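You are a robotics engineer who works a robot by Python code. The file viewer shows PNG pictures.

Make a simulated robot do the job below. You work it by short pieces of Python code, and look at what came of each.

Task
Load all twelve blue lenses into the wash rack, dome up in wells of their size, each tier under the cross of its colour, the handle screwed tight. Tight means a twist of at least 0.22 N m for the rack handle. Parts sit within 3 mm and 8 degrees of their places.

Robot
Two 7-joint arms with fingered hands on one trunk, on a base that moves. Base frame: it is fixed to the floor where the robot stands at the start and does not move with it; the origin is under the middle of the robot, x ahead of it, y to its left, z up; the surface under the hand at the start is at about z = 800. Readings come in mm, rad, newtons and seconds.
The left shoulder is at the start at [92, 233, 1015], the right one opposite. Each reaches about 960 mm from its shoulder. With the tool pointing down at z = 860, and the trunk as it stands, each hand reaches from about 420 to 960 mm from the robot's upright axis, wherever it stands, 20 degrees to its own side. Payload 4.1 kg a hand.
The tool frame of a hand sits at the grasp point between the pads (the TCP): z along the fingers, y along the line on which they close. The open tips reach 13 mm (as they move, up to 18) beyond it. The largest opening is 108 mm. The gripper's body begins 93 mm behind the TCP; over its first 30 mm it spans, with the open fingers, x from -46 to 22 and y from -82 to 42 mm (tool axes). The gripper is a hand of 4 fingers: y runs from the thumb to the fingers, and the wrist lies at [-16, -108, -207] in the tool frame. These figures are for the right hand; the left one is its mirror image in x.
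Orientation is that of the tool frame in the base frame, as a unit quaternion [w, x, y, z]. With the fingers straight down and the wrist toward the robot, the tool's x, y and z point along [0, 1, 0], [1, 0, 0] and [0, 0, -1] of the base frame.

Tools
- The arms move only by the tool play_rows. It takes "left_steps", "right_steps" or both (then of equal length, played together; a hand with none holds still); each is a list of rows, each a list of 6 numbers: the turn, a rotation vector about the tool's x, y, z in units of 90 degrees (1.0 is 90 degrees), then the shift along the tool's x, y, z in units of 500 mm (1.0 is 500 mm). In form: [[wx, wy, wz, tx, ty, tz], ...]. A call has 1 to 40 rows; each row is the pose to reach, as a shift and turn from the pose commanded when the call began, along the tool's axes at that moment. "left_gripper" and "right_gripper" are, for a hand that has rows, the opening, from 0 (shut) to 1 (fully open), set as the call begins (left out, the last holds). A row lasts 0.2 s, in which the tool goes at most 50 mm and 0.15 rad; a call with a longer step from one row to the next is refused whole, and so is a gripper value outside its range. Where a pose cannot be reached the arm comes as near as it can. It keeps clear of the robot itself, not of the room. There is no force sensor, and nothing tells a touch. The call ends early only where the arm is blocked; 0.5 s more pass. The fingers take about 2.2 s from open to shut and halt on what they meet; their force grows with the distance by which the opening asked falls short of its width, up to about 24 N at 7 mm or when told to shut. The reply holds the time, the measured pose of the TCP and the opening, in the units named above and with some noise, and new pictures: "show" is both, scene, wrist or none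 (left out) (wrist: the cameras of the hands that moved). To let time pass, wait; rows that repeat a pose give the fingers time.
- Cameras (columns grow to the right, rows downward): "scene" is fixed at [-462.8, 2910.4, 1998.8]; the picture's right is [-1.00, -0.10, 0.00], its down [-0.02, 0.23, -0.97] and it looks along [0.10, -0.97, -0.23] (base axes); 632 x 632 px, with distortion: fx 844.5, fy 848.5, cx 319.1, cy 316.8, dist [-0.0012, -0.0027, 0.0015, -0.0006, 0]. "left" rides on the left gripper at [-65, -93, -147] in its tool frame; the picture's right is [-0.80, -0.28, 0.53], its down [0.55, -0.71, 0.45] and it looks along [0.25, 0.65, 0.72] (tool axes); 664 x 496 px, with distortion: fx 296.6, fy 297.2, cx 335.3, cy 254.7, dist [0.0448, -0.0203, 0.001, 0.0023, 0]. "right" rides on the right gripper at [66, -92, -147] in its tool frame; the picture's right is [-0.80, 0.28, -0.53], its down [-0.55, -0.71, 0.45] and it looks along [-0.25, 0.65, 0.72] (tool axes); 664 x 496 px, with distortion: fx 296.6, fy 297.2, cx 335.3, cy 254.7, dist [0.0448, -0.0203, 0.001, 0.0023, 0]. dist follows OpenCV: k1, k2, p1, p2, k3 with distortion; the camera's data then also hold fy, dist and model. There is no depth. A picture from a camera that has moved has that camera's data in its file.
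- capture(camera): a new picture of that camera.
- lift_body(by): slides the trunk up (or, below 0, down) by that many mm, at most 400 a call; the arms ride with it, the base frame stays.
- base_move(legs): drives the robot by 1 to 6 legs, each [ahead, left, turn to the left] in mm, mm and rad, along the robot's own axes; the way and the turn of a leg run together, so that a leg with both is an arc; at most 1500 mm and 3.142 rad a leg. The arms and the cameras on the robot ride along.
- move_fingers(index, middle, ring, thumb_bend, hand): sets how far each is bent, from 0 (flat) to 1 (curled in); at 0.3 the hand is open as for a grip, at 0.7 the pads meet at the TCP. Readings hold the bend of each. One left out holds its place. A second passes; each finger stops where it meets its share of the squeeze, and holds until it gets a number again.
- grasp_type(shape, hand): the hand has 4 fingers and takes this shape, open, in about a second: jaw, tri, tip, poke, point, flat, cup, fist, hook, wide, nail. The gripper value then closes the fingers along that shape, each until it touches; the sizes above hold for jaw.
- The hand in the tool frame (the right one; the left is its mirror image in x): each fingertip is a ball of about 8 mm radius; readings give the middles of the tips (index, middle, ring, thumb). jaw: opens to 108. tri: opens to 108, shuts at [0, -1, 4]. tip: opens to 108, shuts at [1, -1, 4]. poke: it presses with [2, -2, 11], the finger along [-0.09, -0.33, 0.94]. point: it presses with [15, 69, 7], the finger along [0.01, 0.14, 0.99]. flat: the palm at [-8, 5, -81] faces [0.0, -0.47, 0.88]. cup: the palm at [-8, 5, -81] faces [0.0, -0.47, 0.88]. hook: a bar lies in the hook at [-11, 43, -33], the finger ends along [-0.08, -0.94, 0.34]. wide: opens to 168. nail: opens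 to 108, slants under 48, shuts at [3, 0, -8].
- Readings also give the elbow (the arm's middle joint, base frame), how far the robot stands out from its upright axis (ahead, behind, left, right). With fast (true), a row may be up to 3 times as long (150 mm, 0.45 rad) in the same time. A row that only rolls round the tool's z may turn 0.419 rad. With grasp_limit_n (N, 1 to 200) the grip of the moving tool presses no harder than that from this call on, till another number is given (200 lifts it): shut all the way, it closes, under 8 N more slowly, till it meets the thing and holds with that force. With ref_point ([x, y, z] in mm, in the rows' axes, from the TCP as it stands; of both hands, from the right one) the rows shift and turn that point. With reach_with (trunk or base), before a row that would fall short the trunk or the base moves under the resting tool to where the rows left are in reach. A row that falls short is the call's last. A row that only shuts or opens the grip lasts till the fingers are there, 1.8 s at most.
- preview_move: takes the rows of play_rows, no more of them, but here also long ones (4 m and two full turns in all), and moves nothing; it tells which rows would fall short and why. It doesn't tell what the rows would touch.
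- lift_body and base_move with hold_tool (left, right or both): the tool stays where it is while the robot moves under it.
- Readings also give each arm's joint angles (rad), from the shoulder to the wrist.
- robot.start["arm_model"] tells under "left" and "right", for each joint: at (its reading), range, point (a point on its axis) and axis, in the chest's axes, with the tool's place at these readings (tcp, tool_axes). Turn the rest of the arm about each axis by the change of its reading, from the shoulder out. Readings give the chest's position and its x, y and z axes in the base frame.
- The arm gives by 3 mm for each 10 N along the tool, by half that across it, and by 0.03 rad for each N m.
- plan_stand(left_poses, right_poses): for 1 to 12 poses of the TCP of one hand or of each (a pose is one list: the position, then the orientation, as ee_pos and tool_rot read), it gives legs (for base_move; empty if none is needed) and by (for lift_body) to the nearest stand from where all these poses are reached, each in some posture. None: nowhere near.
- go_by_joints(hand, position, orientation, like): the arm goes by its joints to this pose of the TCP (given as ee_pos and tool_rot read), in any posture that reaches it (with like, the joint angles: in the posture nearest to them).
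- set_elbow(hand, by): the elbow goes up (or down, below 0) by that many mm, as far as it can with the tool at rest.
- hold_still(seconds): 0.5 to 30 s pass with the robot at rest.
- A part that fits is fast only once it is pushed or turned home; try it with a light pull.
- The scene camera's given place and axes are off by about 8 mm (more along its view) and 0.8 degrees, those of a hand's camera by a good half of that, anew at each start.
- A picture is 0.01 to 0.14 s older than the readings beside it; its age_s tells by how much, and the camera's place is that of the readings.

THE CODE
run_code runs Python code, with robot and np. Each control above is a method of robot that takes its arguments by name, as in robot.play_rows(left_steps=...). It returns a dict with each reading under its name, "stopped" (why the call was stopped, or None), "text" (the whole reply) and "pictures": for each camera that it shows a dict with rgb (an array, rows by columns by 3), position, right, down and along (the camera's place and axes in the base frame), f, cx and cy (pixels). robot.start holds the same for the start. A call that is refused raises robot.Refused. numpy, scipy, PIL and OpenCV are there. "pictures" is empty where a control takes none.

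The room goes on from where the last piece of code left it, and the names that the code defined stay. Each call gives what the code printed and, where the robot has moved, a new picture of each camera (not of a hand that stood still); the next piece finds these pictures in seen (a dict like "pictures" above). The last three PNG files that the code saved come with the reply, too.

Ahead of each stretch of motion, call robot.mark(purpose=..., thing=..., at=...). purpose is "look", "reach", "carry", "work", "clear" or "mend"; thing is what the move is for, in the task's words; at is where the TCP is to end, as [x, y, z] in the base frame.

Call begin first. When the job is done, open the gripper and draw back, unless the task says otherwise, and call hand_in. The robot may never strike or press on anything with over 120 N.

Request:
begin()

```text
The code runs in /workdir/runs/start0.
time_s: 0.0
left_ee_pos: [623.2, 18.8, 1062.8]
left_tool_rot: [-0.001, 0.707, 0.707, -0.001]
left_grip_width: 107.6
left_shape: jaw
left_bend: [0.3, 0.3, 0.3, 0.3]
left_fingertips: [[-8.5, 61.5, 3.9], [9.7, 61.9, 4.2], [28.2, 61.5, 0.0], [7.8, -61.6, 2.1]]
left_joint angles: [1.595, 0.6, -0.744, 1.866, 1.136, -2.016, 1.351]
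left_elbow: [464.0, 312.3, 1075.0]
right_ee_pos: [490.2, -413.3, 1120.3]
right_tool_rot: [-0.001, 0.707, 0.707, 0.0]
right_grip_width: 107.8
right_shape: jaw
right_bend: [0.3, 0.3, 0.3, 0.3]
right_fingertips: [[8.2, 60.9, 3.3], [-11.1, 61.6, 4.1], [-28.1, 62.0, 0.5], [-6.7, -61.7, 1.9]]
right_joint angles: [0.297, 2.244, 0.222, 2.021, 2.042, -1.157, 0.628]
right_elbow: [62.7, -534.8, 1239.1]
trunk travel left (down, up): [-500.0, 440.0]
robot x, y, heading: [-4.1, -0.6, 0.0]
stands out: [705.0, 289.0, 382.0, 620.0]
chest position: [4.4, -2.3, 993.7]
chest axes: [[1.0, 0.0, -0.0034], [0.0, 1.0, 0.0014], [0.0034, -0.0014, 1.0]]
at 0 s; pictures: scene, right, left
```

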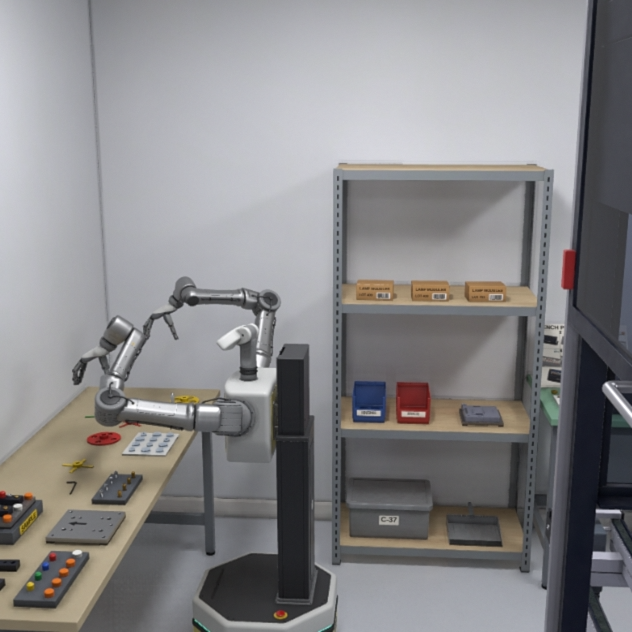

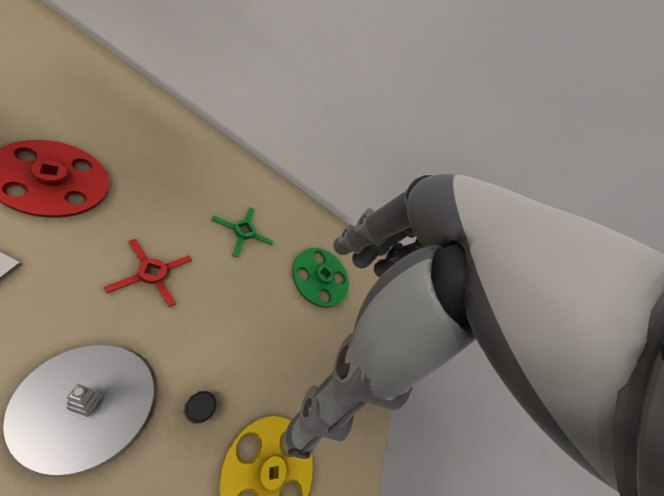

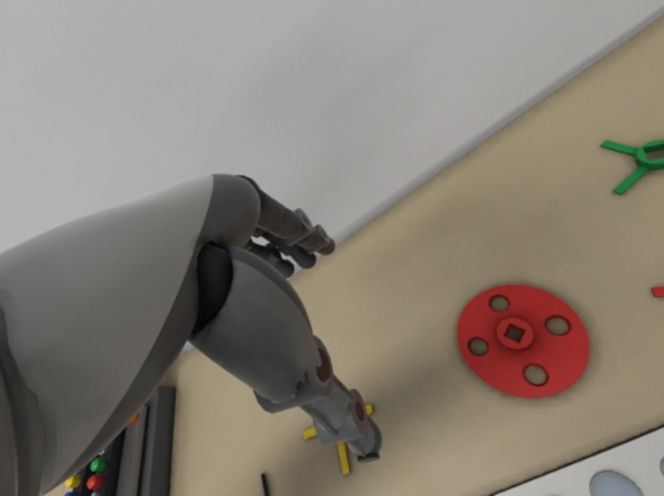

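```python
from PIL import Image
import cv2, os
S=robot.start
print(S.keys())
print(S['text'])
for k,p in S['pictures'].items():
    print(k,{a:(b if a!='rgb' else b.shape) for a,b in p.items()})
print(S['arm_model'])
def save(rgb,name,crop=None,sc=1):
    im=Image.fromarray(rgb)
    if crop: im=im.crop(crop)
    im=im.resize((int(im.width*sc),int(im.height*sc)),Image.BICUBIC)
    im.save(name)
save(S['pictures']['scene']['rgb'],'a.png',(0,360,240,620),4)
save(S['pictures']['right']['rgb'],'b.png',None,2)
save(S['pictures']['left']['rgb'],'c.png',None,2)
```

```text
dict_keys(['stopped', 'text', 'time_s', 'left_ee_pos', 'left_tool_rot', 'left_grip_width', 'left_shape', 'left_bend', 'left_fingertips', 'left_joint angles', 'left_elbow', 'right_ee_pos', 'right_tool_rot', 'right_grip_width', 'right_shape', 'right_bend', 'right_fingertips', 'right_joint angles', 'right_elbow', 'trunk travel left (down, up)', 'robot x, y, heading', 'stands out', 'chest position', 'chest axes', 'pictures', 'arm_model'])
time_s: 0.0
left_ee_pos: [623.2, 18.8, 1062.8]
left_tool_rot: [-0.001, 0.707, 0.707, -0.001]
left_grip_width: 107.6
left_shape: jaw
left_bend: [0.3, 0.3, 0.3, 0.3]
left_fingertips: [[-8.5, 61.5, 3.9], [9.7, 61.9, 4.2], [28.2, 61.5, 0.0], [7.8, -61.6, 2.1]]
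left_joint angles: [1.595, 0.6, -0.744, 1.866, 1.136, -2.016, 1.351]
left_elbow: [464.0, 312.3, 1075.0]
right_ee_pos: [490.2, -413.3, 1120.3]
right_tool_rot: [-0.001, 0.707, 0.707, 0.0]
right_grip_width: 107.8
right_shape: jaw
right_bend: [0.3, 0.3, 0.3, 0.3]
right_fingertips: [[8.2, 60.9, 3.3], [-11.1, 61.6, 4.1], [-28.1, 62.0, 0.5], [-6.7, -61.7, 1.9]]
right_joint angles: [0.297, 2.244, 0.222, 2.021, 2.042, -1.157, 0.628]
right_elbow: [62.7, -534.8, 1239.1]
trunk travel left (down, up): [-500.0, 440.0]
robot x, y, heading: [-4.1, -0.6, 0.0]
stands out: [705.0, 289.0, 382.0, 620.0]
chest position: [4.4, -2.3, 993.7]
chest axes: [[1.0, 0.0, -0.0034], [0.0, 1.0, 0.0014], [0.0034, -0.0014, 1.0]]
scene {'position': array([-462.8, 2910.4, 1998.8]), 'right': array([-0.9952, -0.0979,  0.    ]), 'down': array([-0.0221,  0.225 , -0.9741]), 'along': array([ 0.0954, -0.9694, -0.2261]), 'f': 844.5, 'cx': 319.1, 'cy': 316.8, 'fy': 848.5, 'dist': array([-0.0012, -0.0027,  0.0015, -0.0006,  0.    ]), 'model': 'radial', 'age_s': 0.117, 'rgb': (632, 632, 3)}
right {'position': array([ 398.2, -347.3, 1268.6]), 'right': array([ 0.2835, -0.7982,  0.5315]), 'down': array([-0.7054, -0.549 , -0.4482]), 'along': array([ 0.6496, -0.2479, -0.7188]), 'f': 296.6, 'cx': 335.3, 'cy': 254.7, 'fy': 297.2, 'dist': array([ 0.0448, -0.0203,  0.001 ,  0.0023,  0.    ]), 'model': 'radial', 'age_s': 0.048, 'rgb': (496, 664, 3)}
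left {'position': array([ 530.3,  -49.1, 1209.7]), 'right': array([-0.2825, -0.7976, -0.533 ]), 'down': array([-0.7072,  0.5486, -0.446 ]), 'along': array([ 0.6481,  0.251 , -0.719 ]), 'f': 296.6, 'cx': 335.3, 'cy': 254.7, 'fy': 297.2, 'dist': array([ 0.0448, -0.0203,  0.001 ,  0.0023,  0.    ]), 'model': 'radial', 'age_s': 0.027, 'rgb': (496, 664, 3)}
{'left': {'at': [1.59453, 0.60109, -0.74438, 1.86611, 1.13569, -2.01498, 1.35106], 'range': [[-1.15192, 2.96706], [-0.40143, 2.56563], [-2.56563, 2.56563], [0.03491, 2.51327], [-2.86234, 2.86234], [-2.00713, 2.00713], [-3.00197, 3.00197]], 'point': [[66.6, 167.1, 0.3], [88.3, 234.1, 21.5], [197.9, 265.9, 34.4], [459.5, 313.7, 80.8], [478.9, 221.4, 137.8], [506.2, 38.1, 280.2], [539.6, 38.0, 236.5]], 'axis': [[0.001, -0.9558, -0.2941], [-0.027, -0.2941, 0.9554], [-0.9544, -0.2768, -0.1121], [0.237, -0.4737, -0.8482], [0.1039, 0.8804, -0.4627], [-0.776, -0.2192, -0.5914], [-0.6064, 0.0013, 0.7952]], 'slides': [False, False, False, False, False, False, False], 'tcp': [615.6, 21.5, 73.9], 'tool_axes': [[-0.0001, 1.0, -0.0018], [1.0, 0.0001, 0.0058], [0.0058, -0.0018, -1.0]]}, 'right': {'at': [0.29583, 2.24449, 0.22096, 2.02074, 2.04186, -1.15715, 0.62902], 'range': [[-1.15192, 2.96706], [-0.40143, 2.56563], [-2.56563, 2.56563], [0.03491, 2.51327], [-2.86234, 2.86234], [-2.00713, 2.00713], [-3.00197, 3.00197]], 'point': [[66.6, -164.2, 0.8], [73.0, -237.5, 1.8], [60.5, -327.7, 71.8], [58.9, -531.3, 249.0], [155.8, -493.7, 285.8], [373.2, -425.5, 338.1], [406.5, -425.6, 294.3]], 'axis': [[-0.001, -0.9549, 0.2969], [-0.9556, -0.0866, -0.2817], [-0.1085, -0.7853, 0.6095], [-0.4767, 0.5792, 0.6613], [0.8327, 0.5386, 0.1285], [0.4674, -0.8081, 0.3584], [0.6066, -0.0017, -0.795]], 'slides': [False, False, False, False, False, False,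 False], 'tcp': [482.7, -409.7, 131.7], 'tool_axes': [[0.0004, 1.0, -0.0019], [1.0, -0.0004, 0.006], [0.006, -0.0019, -1.0]]}}
at 0 s; pictures: a.png, b.png, c.png
```

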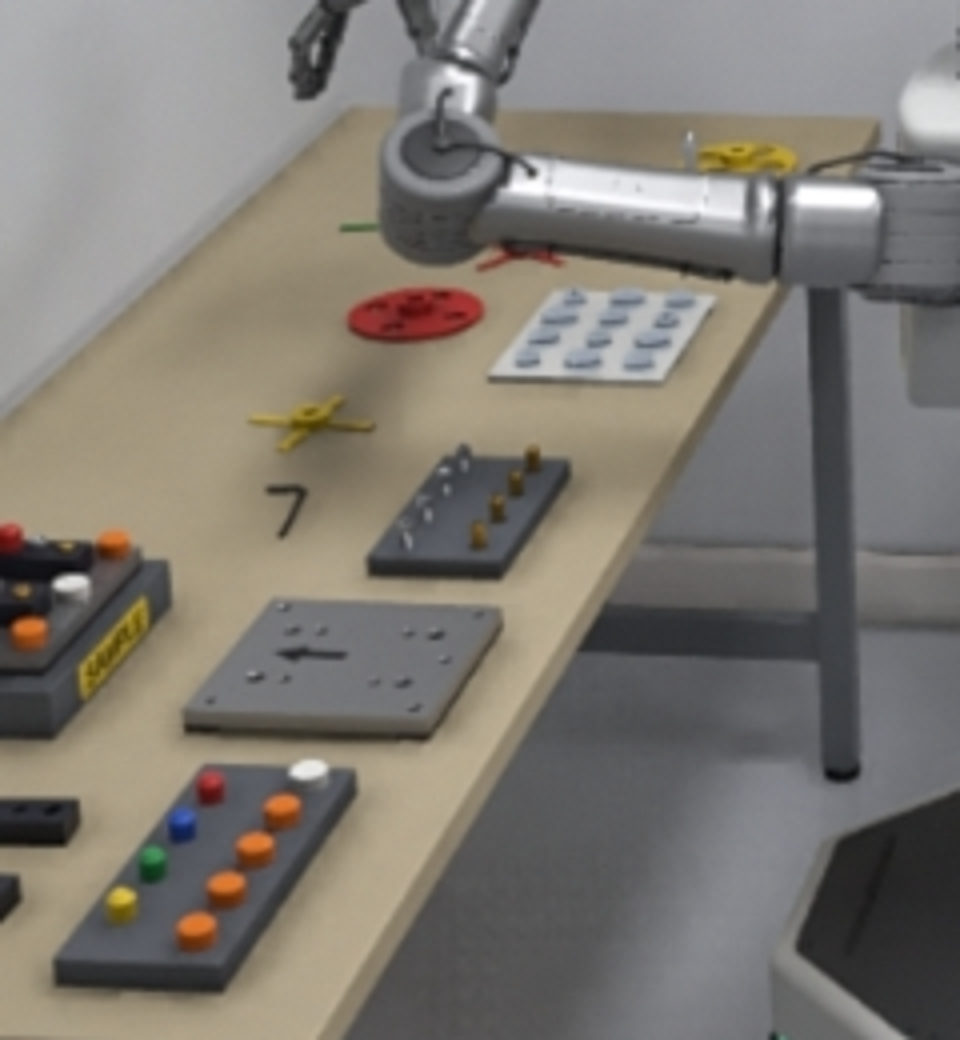

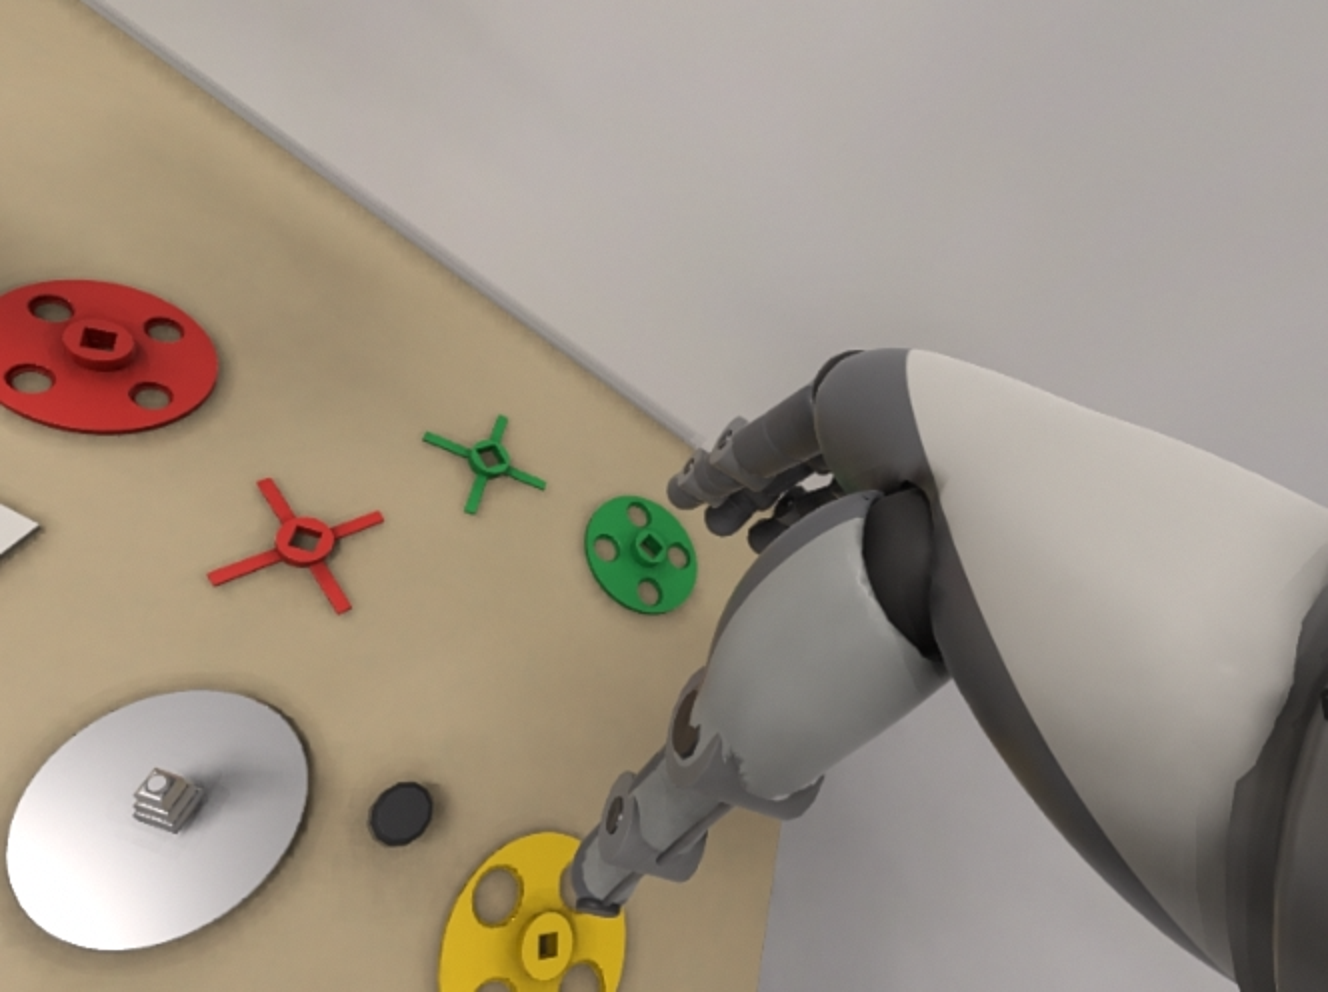

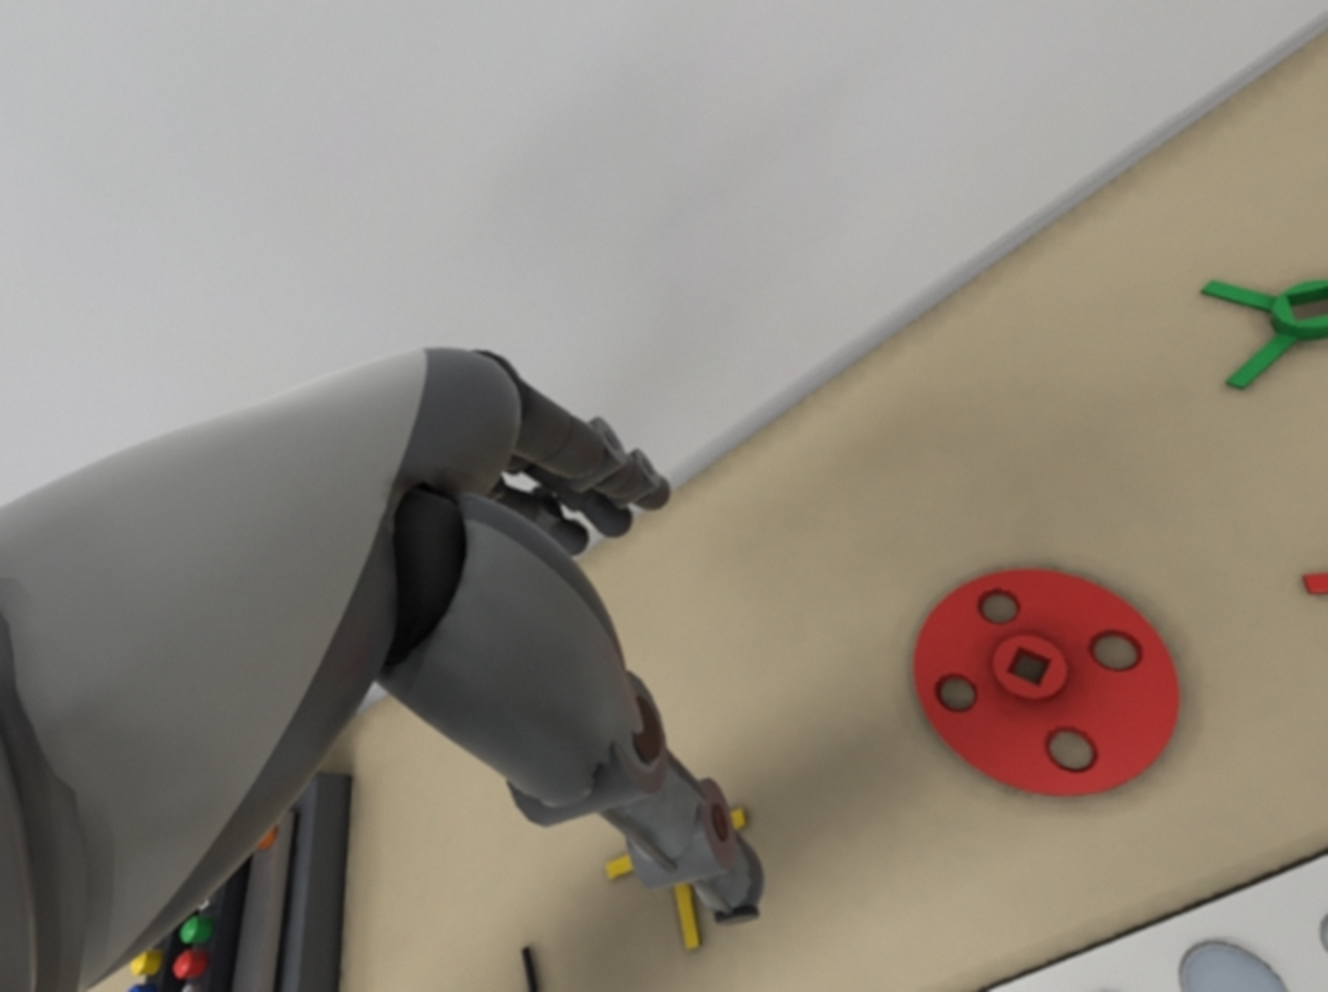

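```python
from scipy.spatial.transform import Rotation as Rot
def K_of(p): return np.array([[p['f'],0,p['cx']],[0,p['fy'],p['cy']],[0,0,1.]])
def Rc(p): return np.array([p['right'],p['down'],p['along']],float)
def proj(p,P):
    P=np.asarray(P,float); sh=P.shape[:-1]
    Q=(P.reshape(-1,3)-p['position'])@Rc(p).T
    x=Q[:,0]/Q[:,2]; y=Q[:,1]/Q[:,2]
    k1,k2,p1,p2,k3=p['dist']; r2=x*x+y*y
    rad=1+k1*r2+k2*r2*r2+k3*r2**3
    xd=x*rad+2*p1*x*y+p2*(r2+2*x*x); yd=y*rad+p1*(r2+2*y*y)+2*p2*x*y
    uv=np.stack([p['f']*xd+p['cx'],p['fy']*yd+p['cy']],-1)
    uv[(Q[:,2]<=0)|(r2>2.9)]=-1e4
    return uv.reshape(sh+(2,))
def ray(p,uv):
    uv=np.asarray(uv,float).reshape(-1,1,2)
    n=cv2.undistortPointsIter(uv,K_of(p),np.array(p['dist']),None,None,(3,50,1e-9)).reshape(-1,2)
    d=np.c_[n,np.ones(len(n))]@Rc(p)
    return d/np.linalg.norm(d,axis=1,keepdims=True)
def bp(p,uv,z):
    d=ray(p,uv); t=(z-p['position'][2])/d[:,2]
    return np.squeeze(p['position']+d*t[:,None])
def ortho(p,x0,x1,y0,y1,z,s=2,grid=50):
    # up = +x, left = +y
    xs=x1-(np.arange(int((x1-x0)*s))+.5)/s; ys=y1-(np.arange(int((y1-y0)*s))+.5)/s
    X,Y=np.meshgrid(xs,ys,indexing='ij')
    uv=proj(p,np.stack([X,Y,np.full_like(X,z)],-1)).astype(np.float32)
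    im=cv2.remap(p['rgb'],uv[...,0],uv[...,1],cv2.INTER_CUBIC)
    if grid:
        im=im.copy()
        for x in np.arange(np.ceil(x0/grid)*grid,x1,grid):
            r=int((x1-x)*s); ov=im.copy(); cv2.line(ov,(0,r),(im.shape[1],r),(0,255,255),1); im=cv2.addWeighted(ov,.35,im,.65,0); cv2.putText(im,str(int(x)),(2,r-2),0,.4,(0,0,255),1)
        for y in np.arange(np.ceil(y0/grid)*grid,y1,grid):
            c=int((y1-y)*s); ov=im.copy(); cv2.line(ov,(c,0),(c,im.shape[0]),(0,255,255),1); im=cv2.addWeighted(ov,.35,im,.65,0); cv2.putText(im,str(int(y)),(c+2,12),0,.4,(0,0,255),1)
    return im
P0=S['pictures']
save(ortho(P0['right'],250,1000,-900,300,800,1.2),'a.png')
save(ortho(P0['left'],250,1000,-600,600,800,1.2),'b.png')
save(ortho(P0['scene'],250,1000,-900,600,800,1),'c.png')
```

```text
at 0 s; pictures: a.png, b.png, c.png
```

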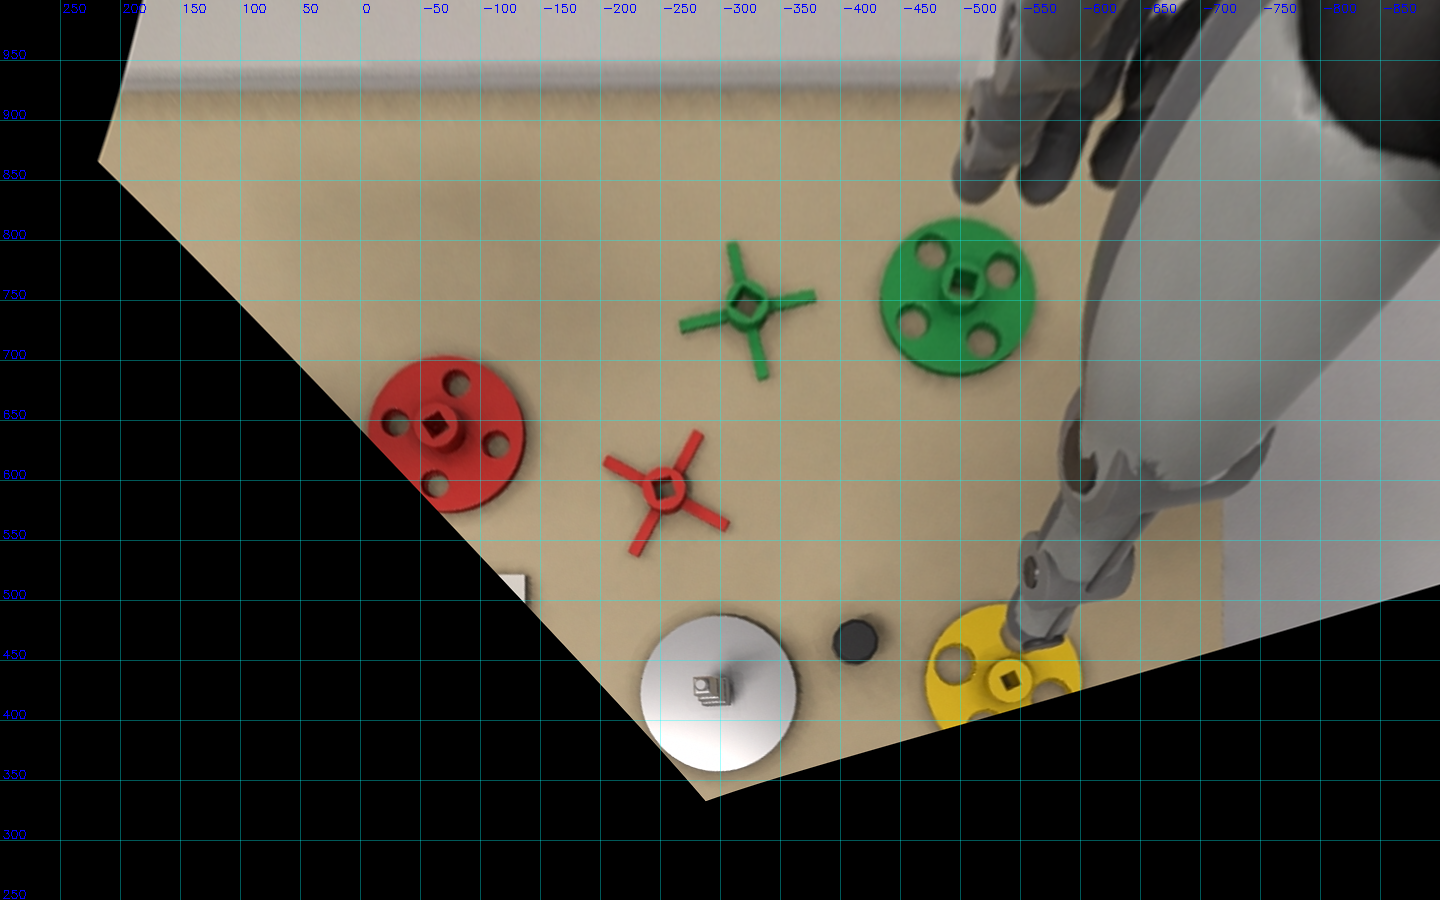

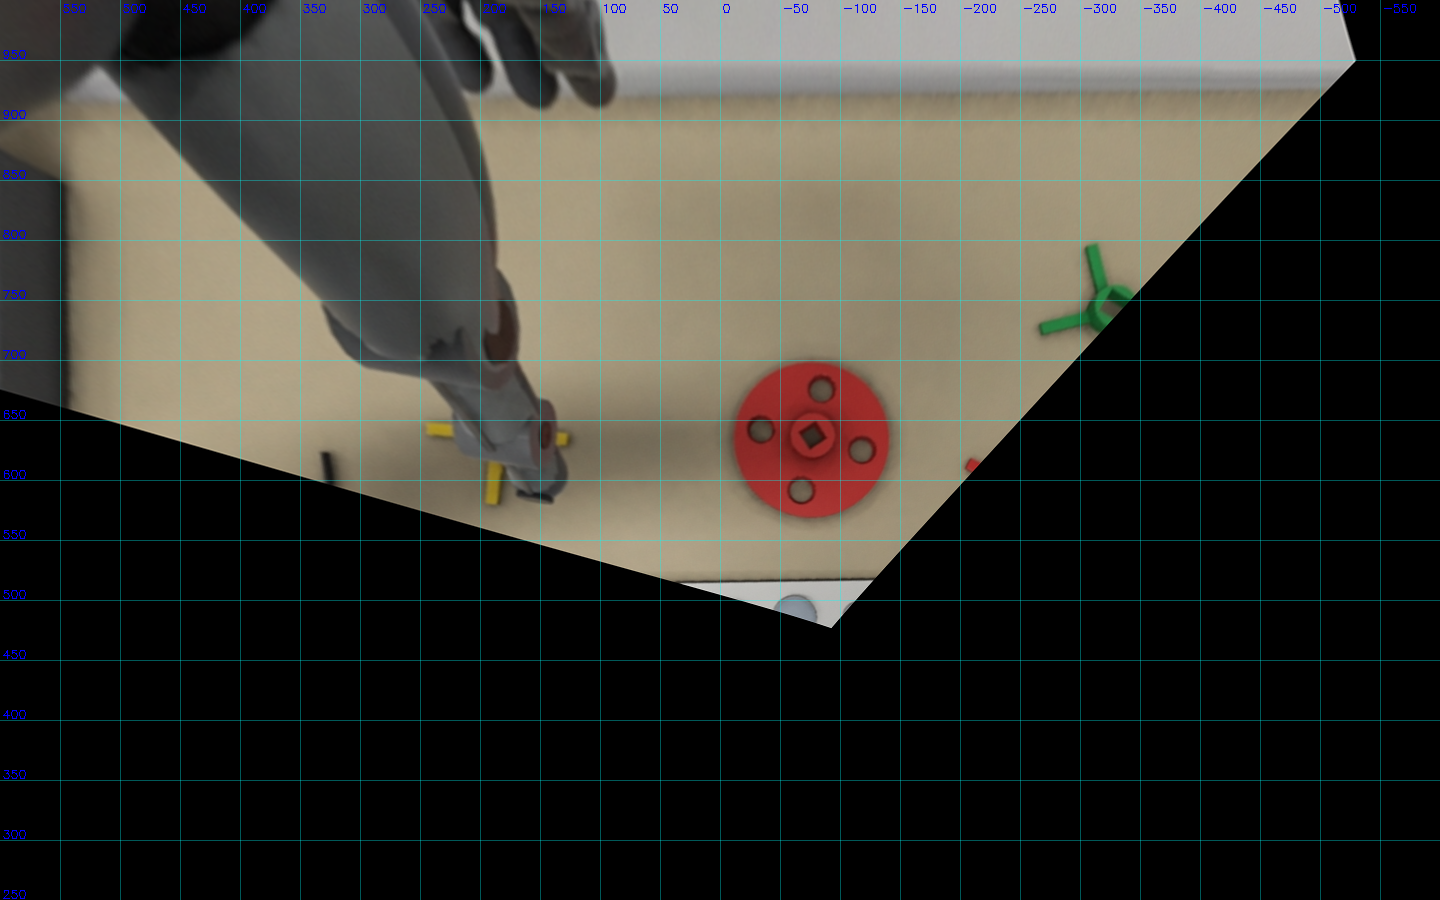

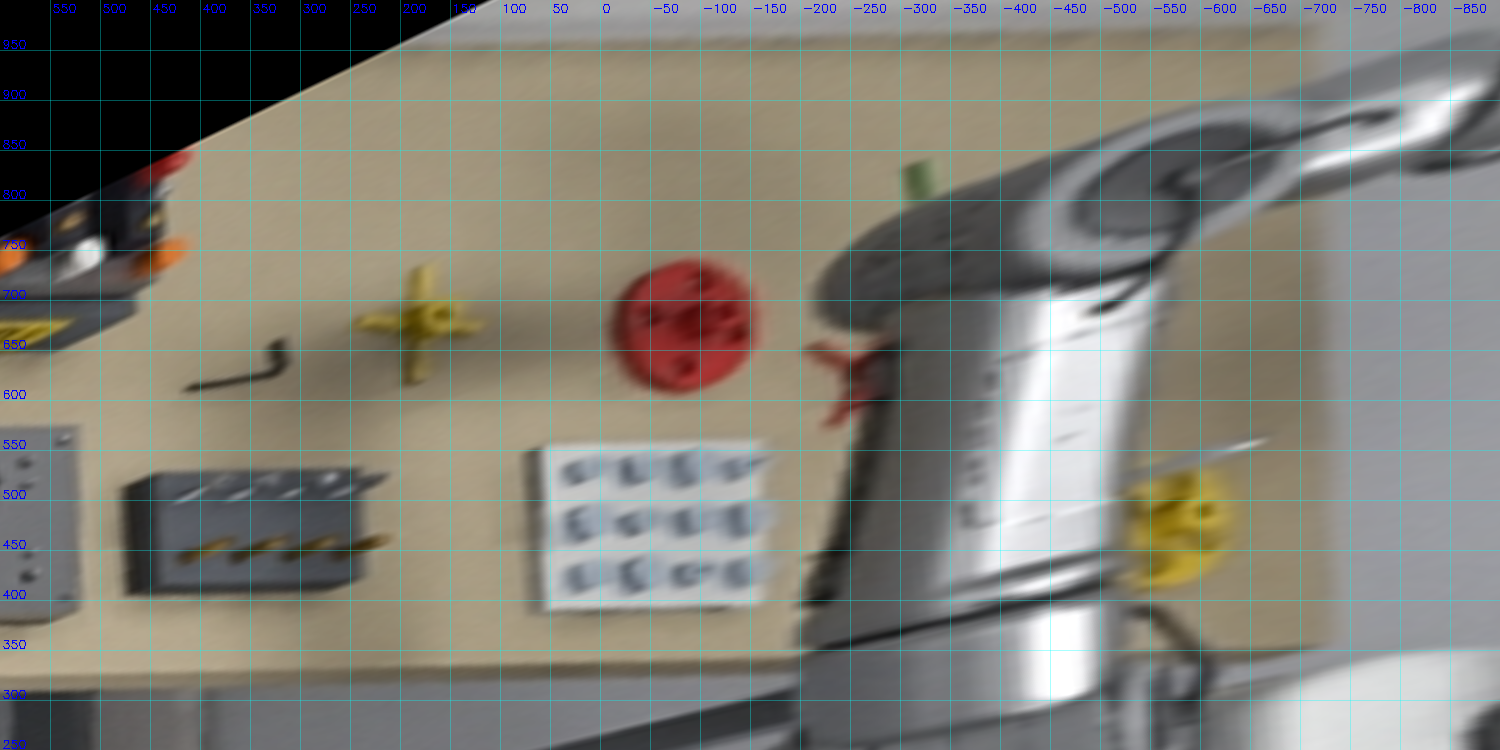

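```python
def avgcap(cam,n=6):
    ps=[robot.capture(camera=cam) for _ in range(n)]
    ps=[q['pictures'][cam] if 'pictures' in q else q for q in ps]
    p=dict(ps[-1]); p['rgb']=np.clip(np.mean([q['rgb'].astype(float) for q in ps],0)+.5,0,255).astype(np.uint8)
    for k in ['position','right','down','along']: p[k]=np.mean([q[k] for q in ps],0)
    return p
r=robot.capture(camera='right'); print(r.keys()); print(r['text'])
R0=avgcap('right'); L0=avgcap('left'); C0=avgcap('scene')
print(R0['position'],P0['right']['position'])
save(R0['rgb'],'a.png',(0,330,330,496),4.5)
save(R0['rgb'],'b.png',(0,130,360,320),4)
save(C0['rgb'],'c.png',(50,385,220,480),8)
```

```text
dict_keys(['stopped', 'text', 'taken', 'pictures'])
taken
[ 398.2 -347.3 1268.6] [ 398.2 -347.3 1268.6]
at 0 s; pictures: a.png, b.png, c.png
```

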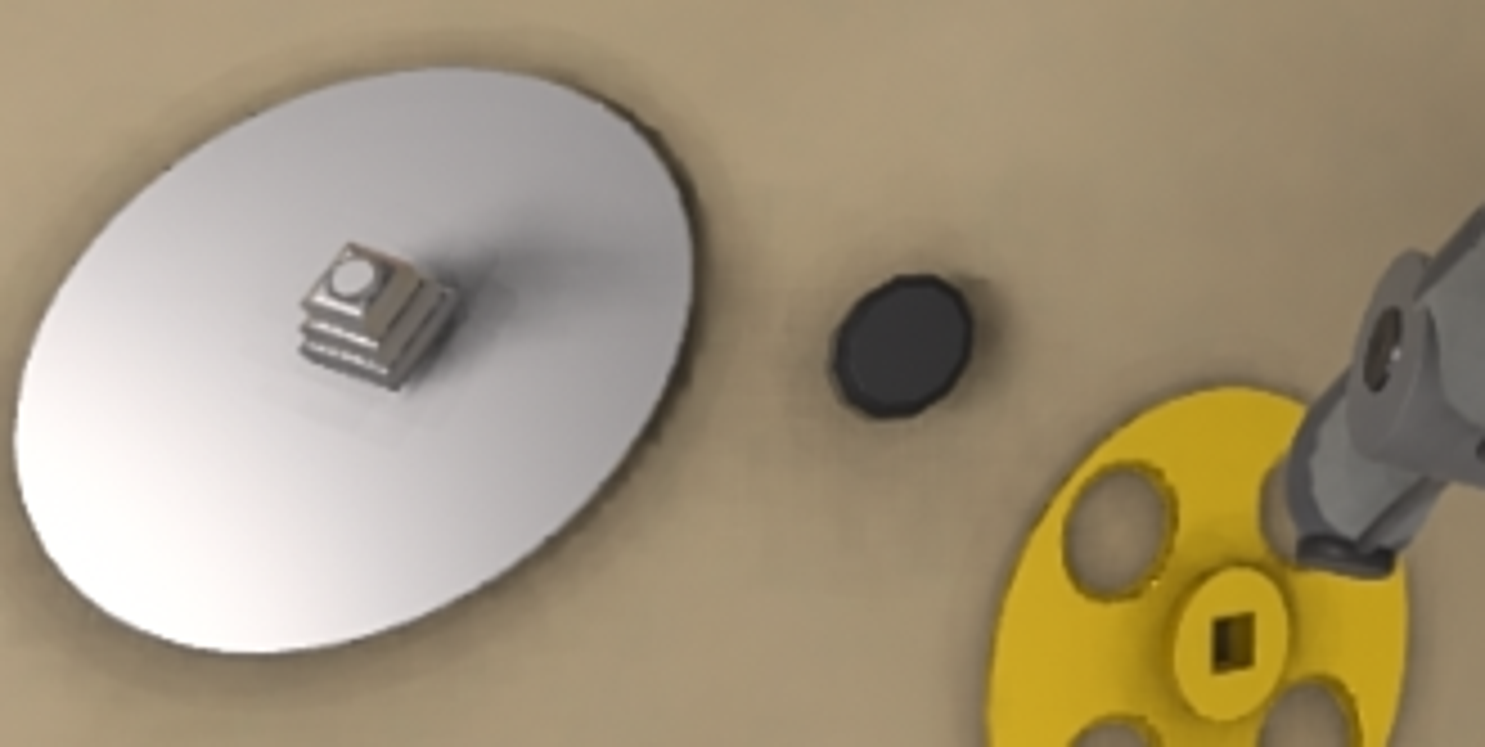

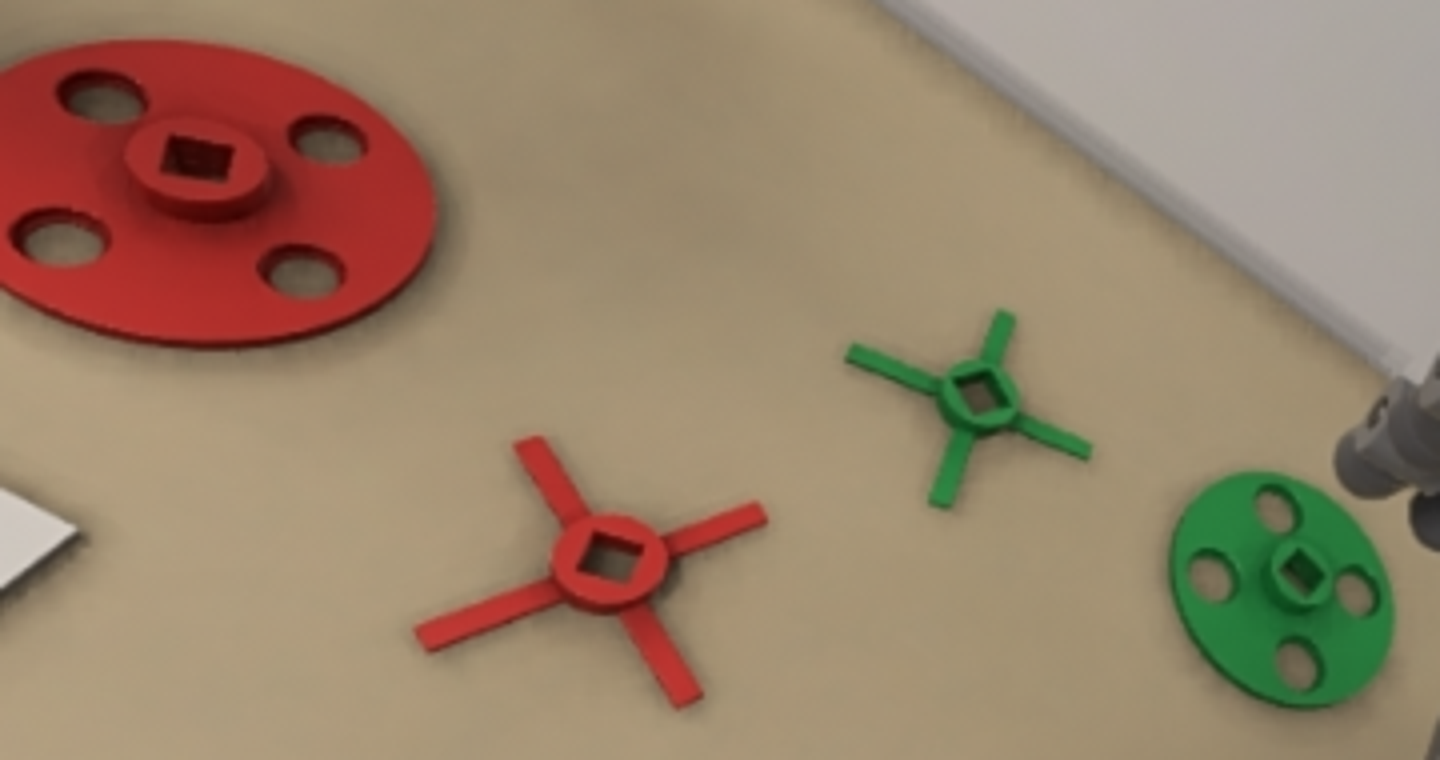

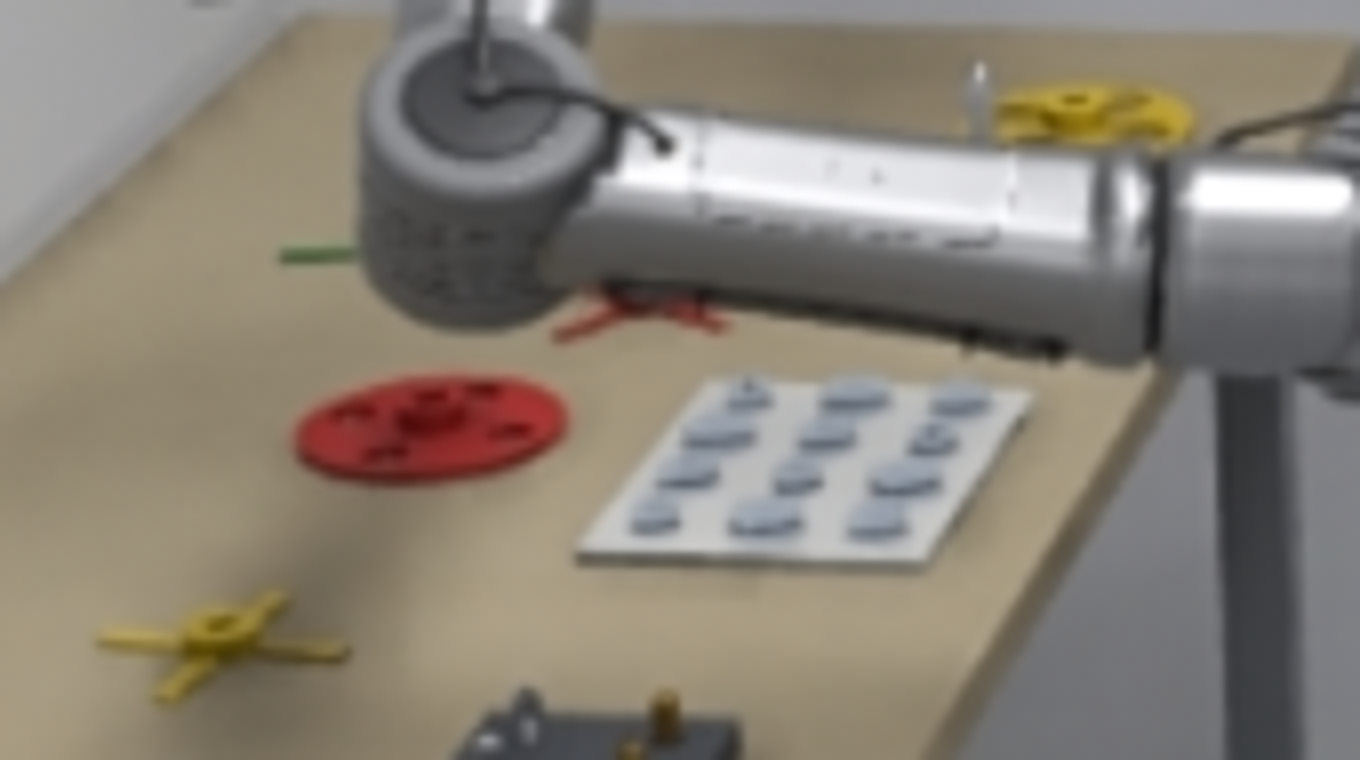

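```python
ims=[ortho(R0,690,820,-565,-435,805,5,10),ortho(R0,570,700,-135,-5,805,5,10)]
save(np.hstack(ims),'a.png')
ims=[ortho(R0,365,495,-595,-465,805,5,10),ortho(L0,570,700,-140,-10,805,5,10)]
save(np.hstack(ims),'b.png')
ims=[ortho(R0,380,470,-340,-250,805,7,10),ortho(R0,420,510,-455,-365,805,7,10)]
save(np.hstack(ims),'c.png')
AM=S['arm_model']
def fk(h,q):
    m=AM[h]; R=np.eye(3); t=np.zeros(3); pts=[];axs=[]
    for i in range(7):
        p=R@np.array(m['point'][i])+t; a=R@np.array(m['axis'][i]); a/=np.linalg.norm(a)
        pts.append(p);axs.append(a)
        Ri=Rot.from_rotvec(a*(q[i]-m['at'][i])).as_matrix()
        R=Ri@R; t=Ri@(t-p)+p
    return R@np.array(m['tcp'])+t, R@np.array(m['tool_axes']).T, np.array(pts), np.array(axs)
def Ryaw(a,tilt=0):
    # a: deg, heading of tool y in the base frame
    a=np.radians(a); y=np.array([np.cos(a),np.sin(a),0]); z=np.array([0,0,-1.]); x=np.cross(y,z)
    return np.c_[x,y,z]
print(Ryaw(0)); print(fk('right',S['right_joint angles'])[:2])
def quat(R): q=Rot.from_matrix(R).as_quat(); return [q[3],q[0],q[1],q[2]]
def Rq(q): return Rot.from_quat([q[1],q[2],q[3],q[0]]).as_matrix()
poses=[[385,45,815,*quat(Ryaw(20))],[385,-110,815,*quat(Ryaw(20))],[753,-497,815,*quat(Ryaw(0))],[432,-535,815,*quat(Ryaw(0))],[638,188,815,*quat(Ryaw(45))],[423,-299,930,*quat(Ryaw(0))]]
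print(robot.plan_stand(right_poses=[[float(v) for v in p] for p in poses]))
```

```text
[[-0.  1.  0.]
 [ 1.  0.  0.]
 [ 0.  0. -1.]]
(array([ 482.62984503, -409.22162144,  132.33196198]), array([[-0.00176983,  0.9999862 ,  0.00779003],
       [ 0.99999811,  0.00177479, -0.002088  ],
       [-0.00210421,  0.00778555, -0.99998728]]))
{'stopped': None, 'text': 'legs: [[0.0, -75.0, 0.0]]\nby: 0.0', 'legs': [[0.0, -75.0, 0.0]], 'by': 0.0, 'pictures': {}}
at 0 s; pictures: scene, a.png, b.png, c.png
```

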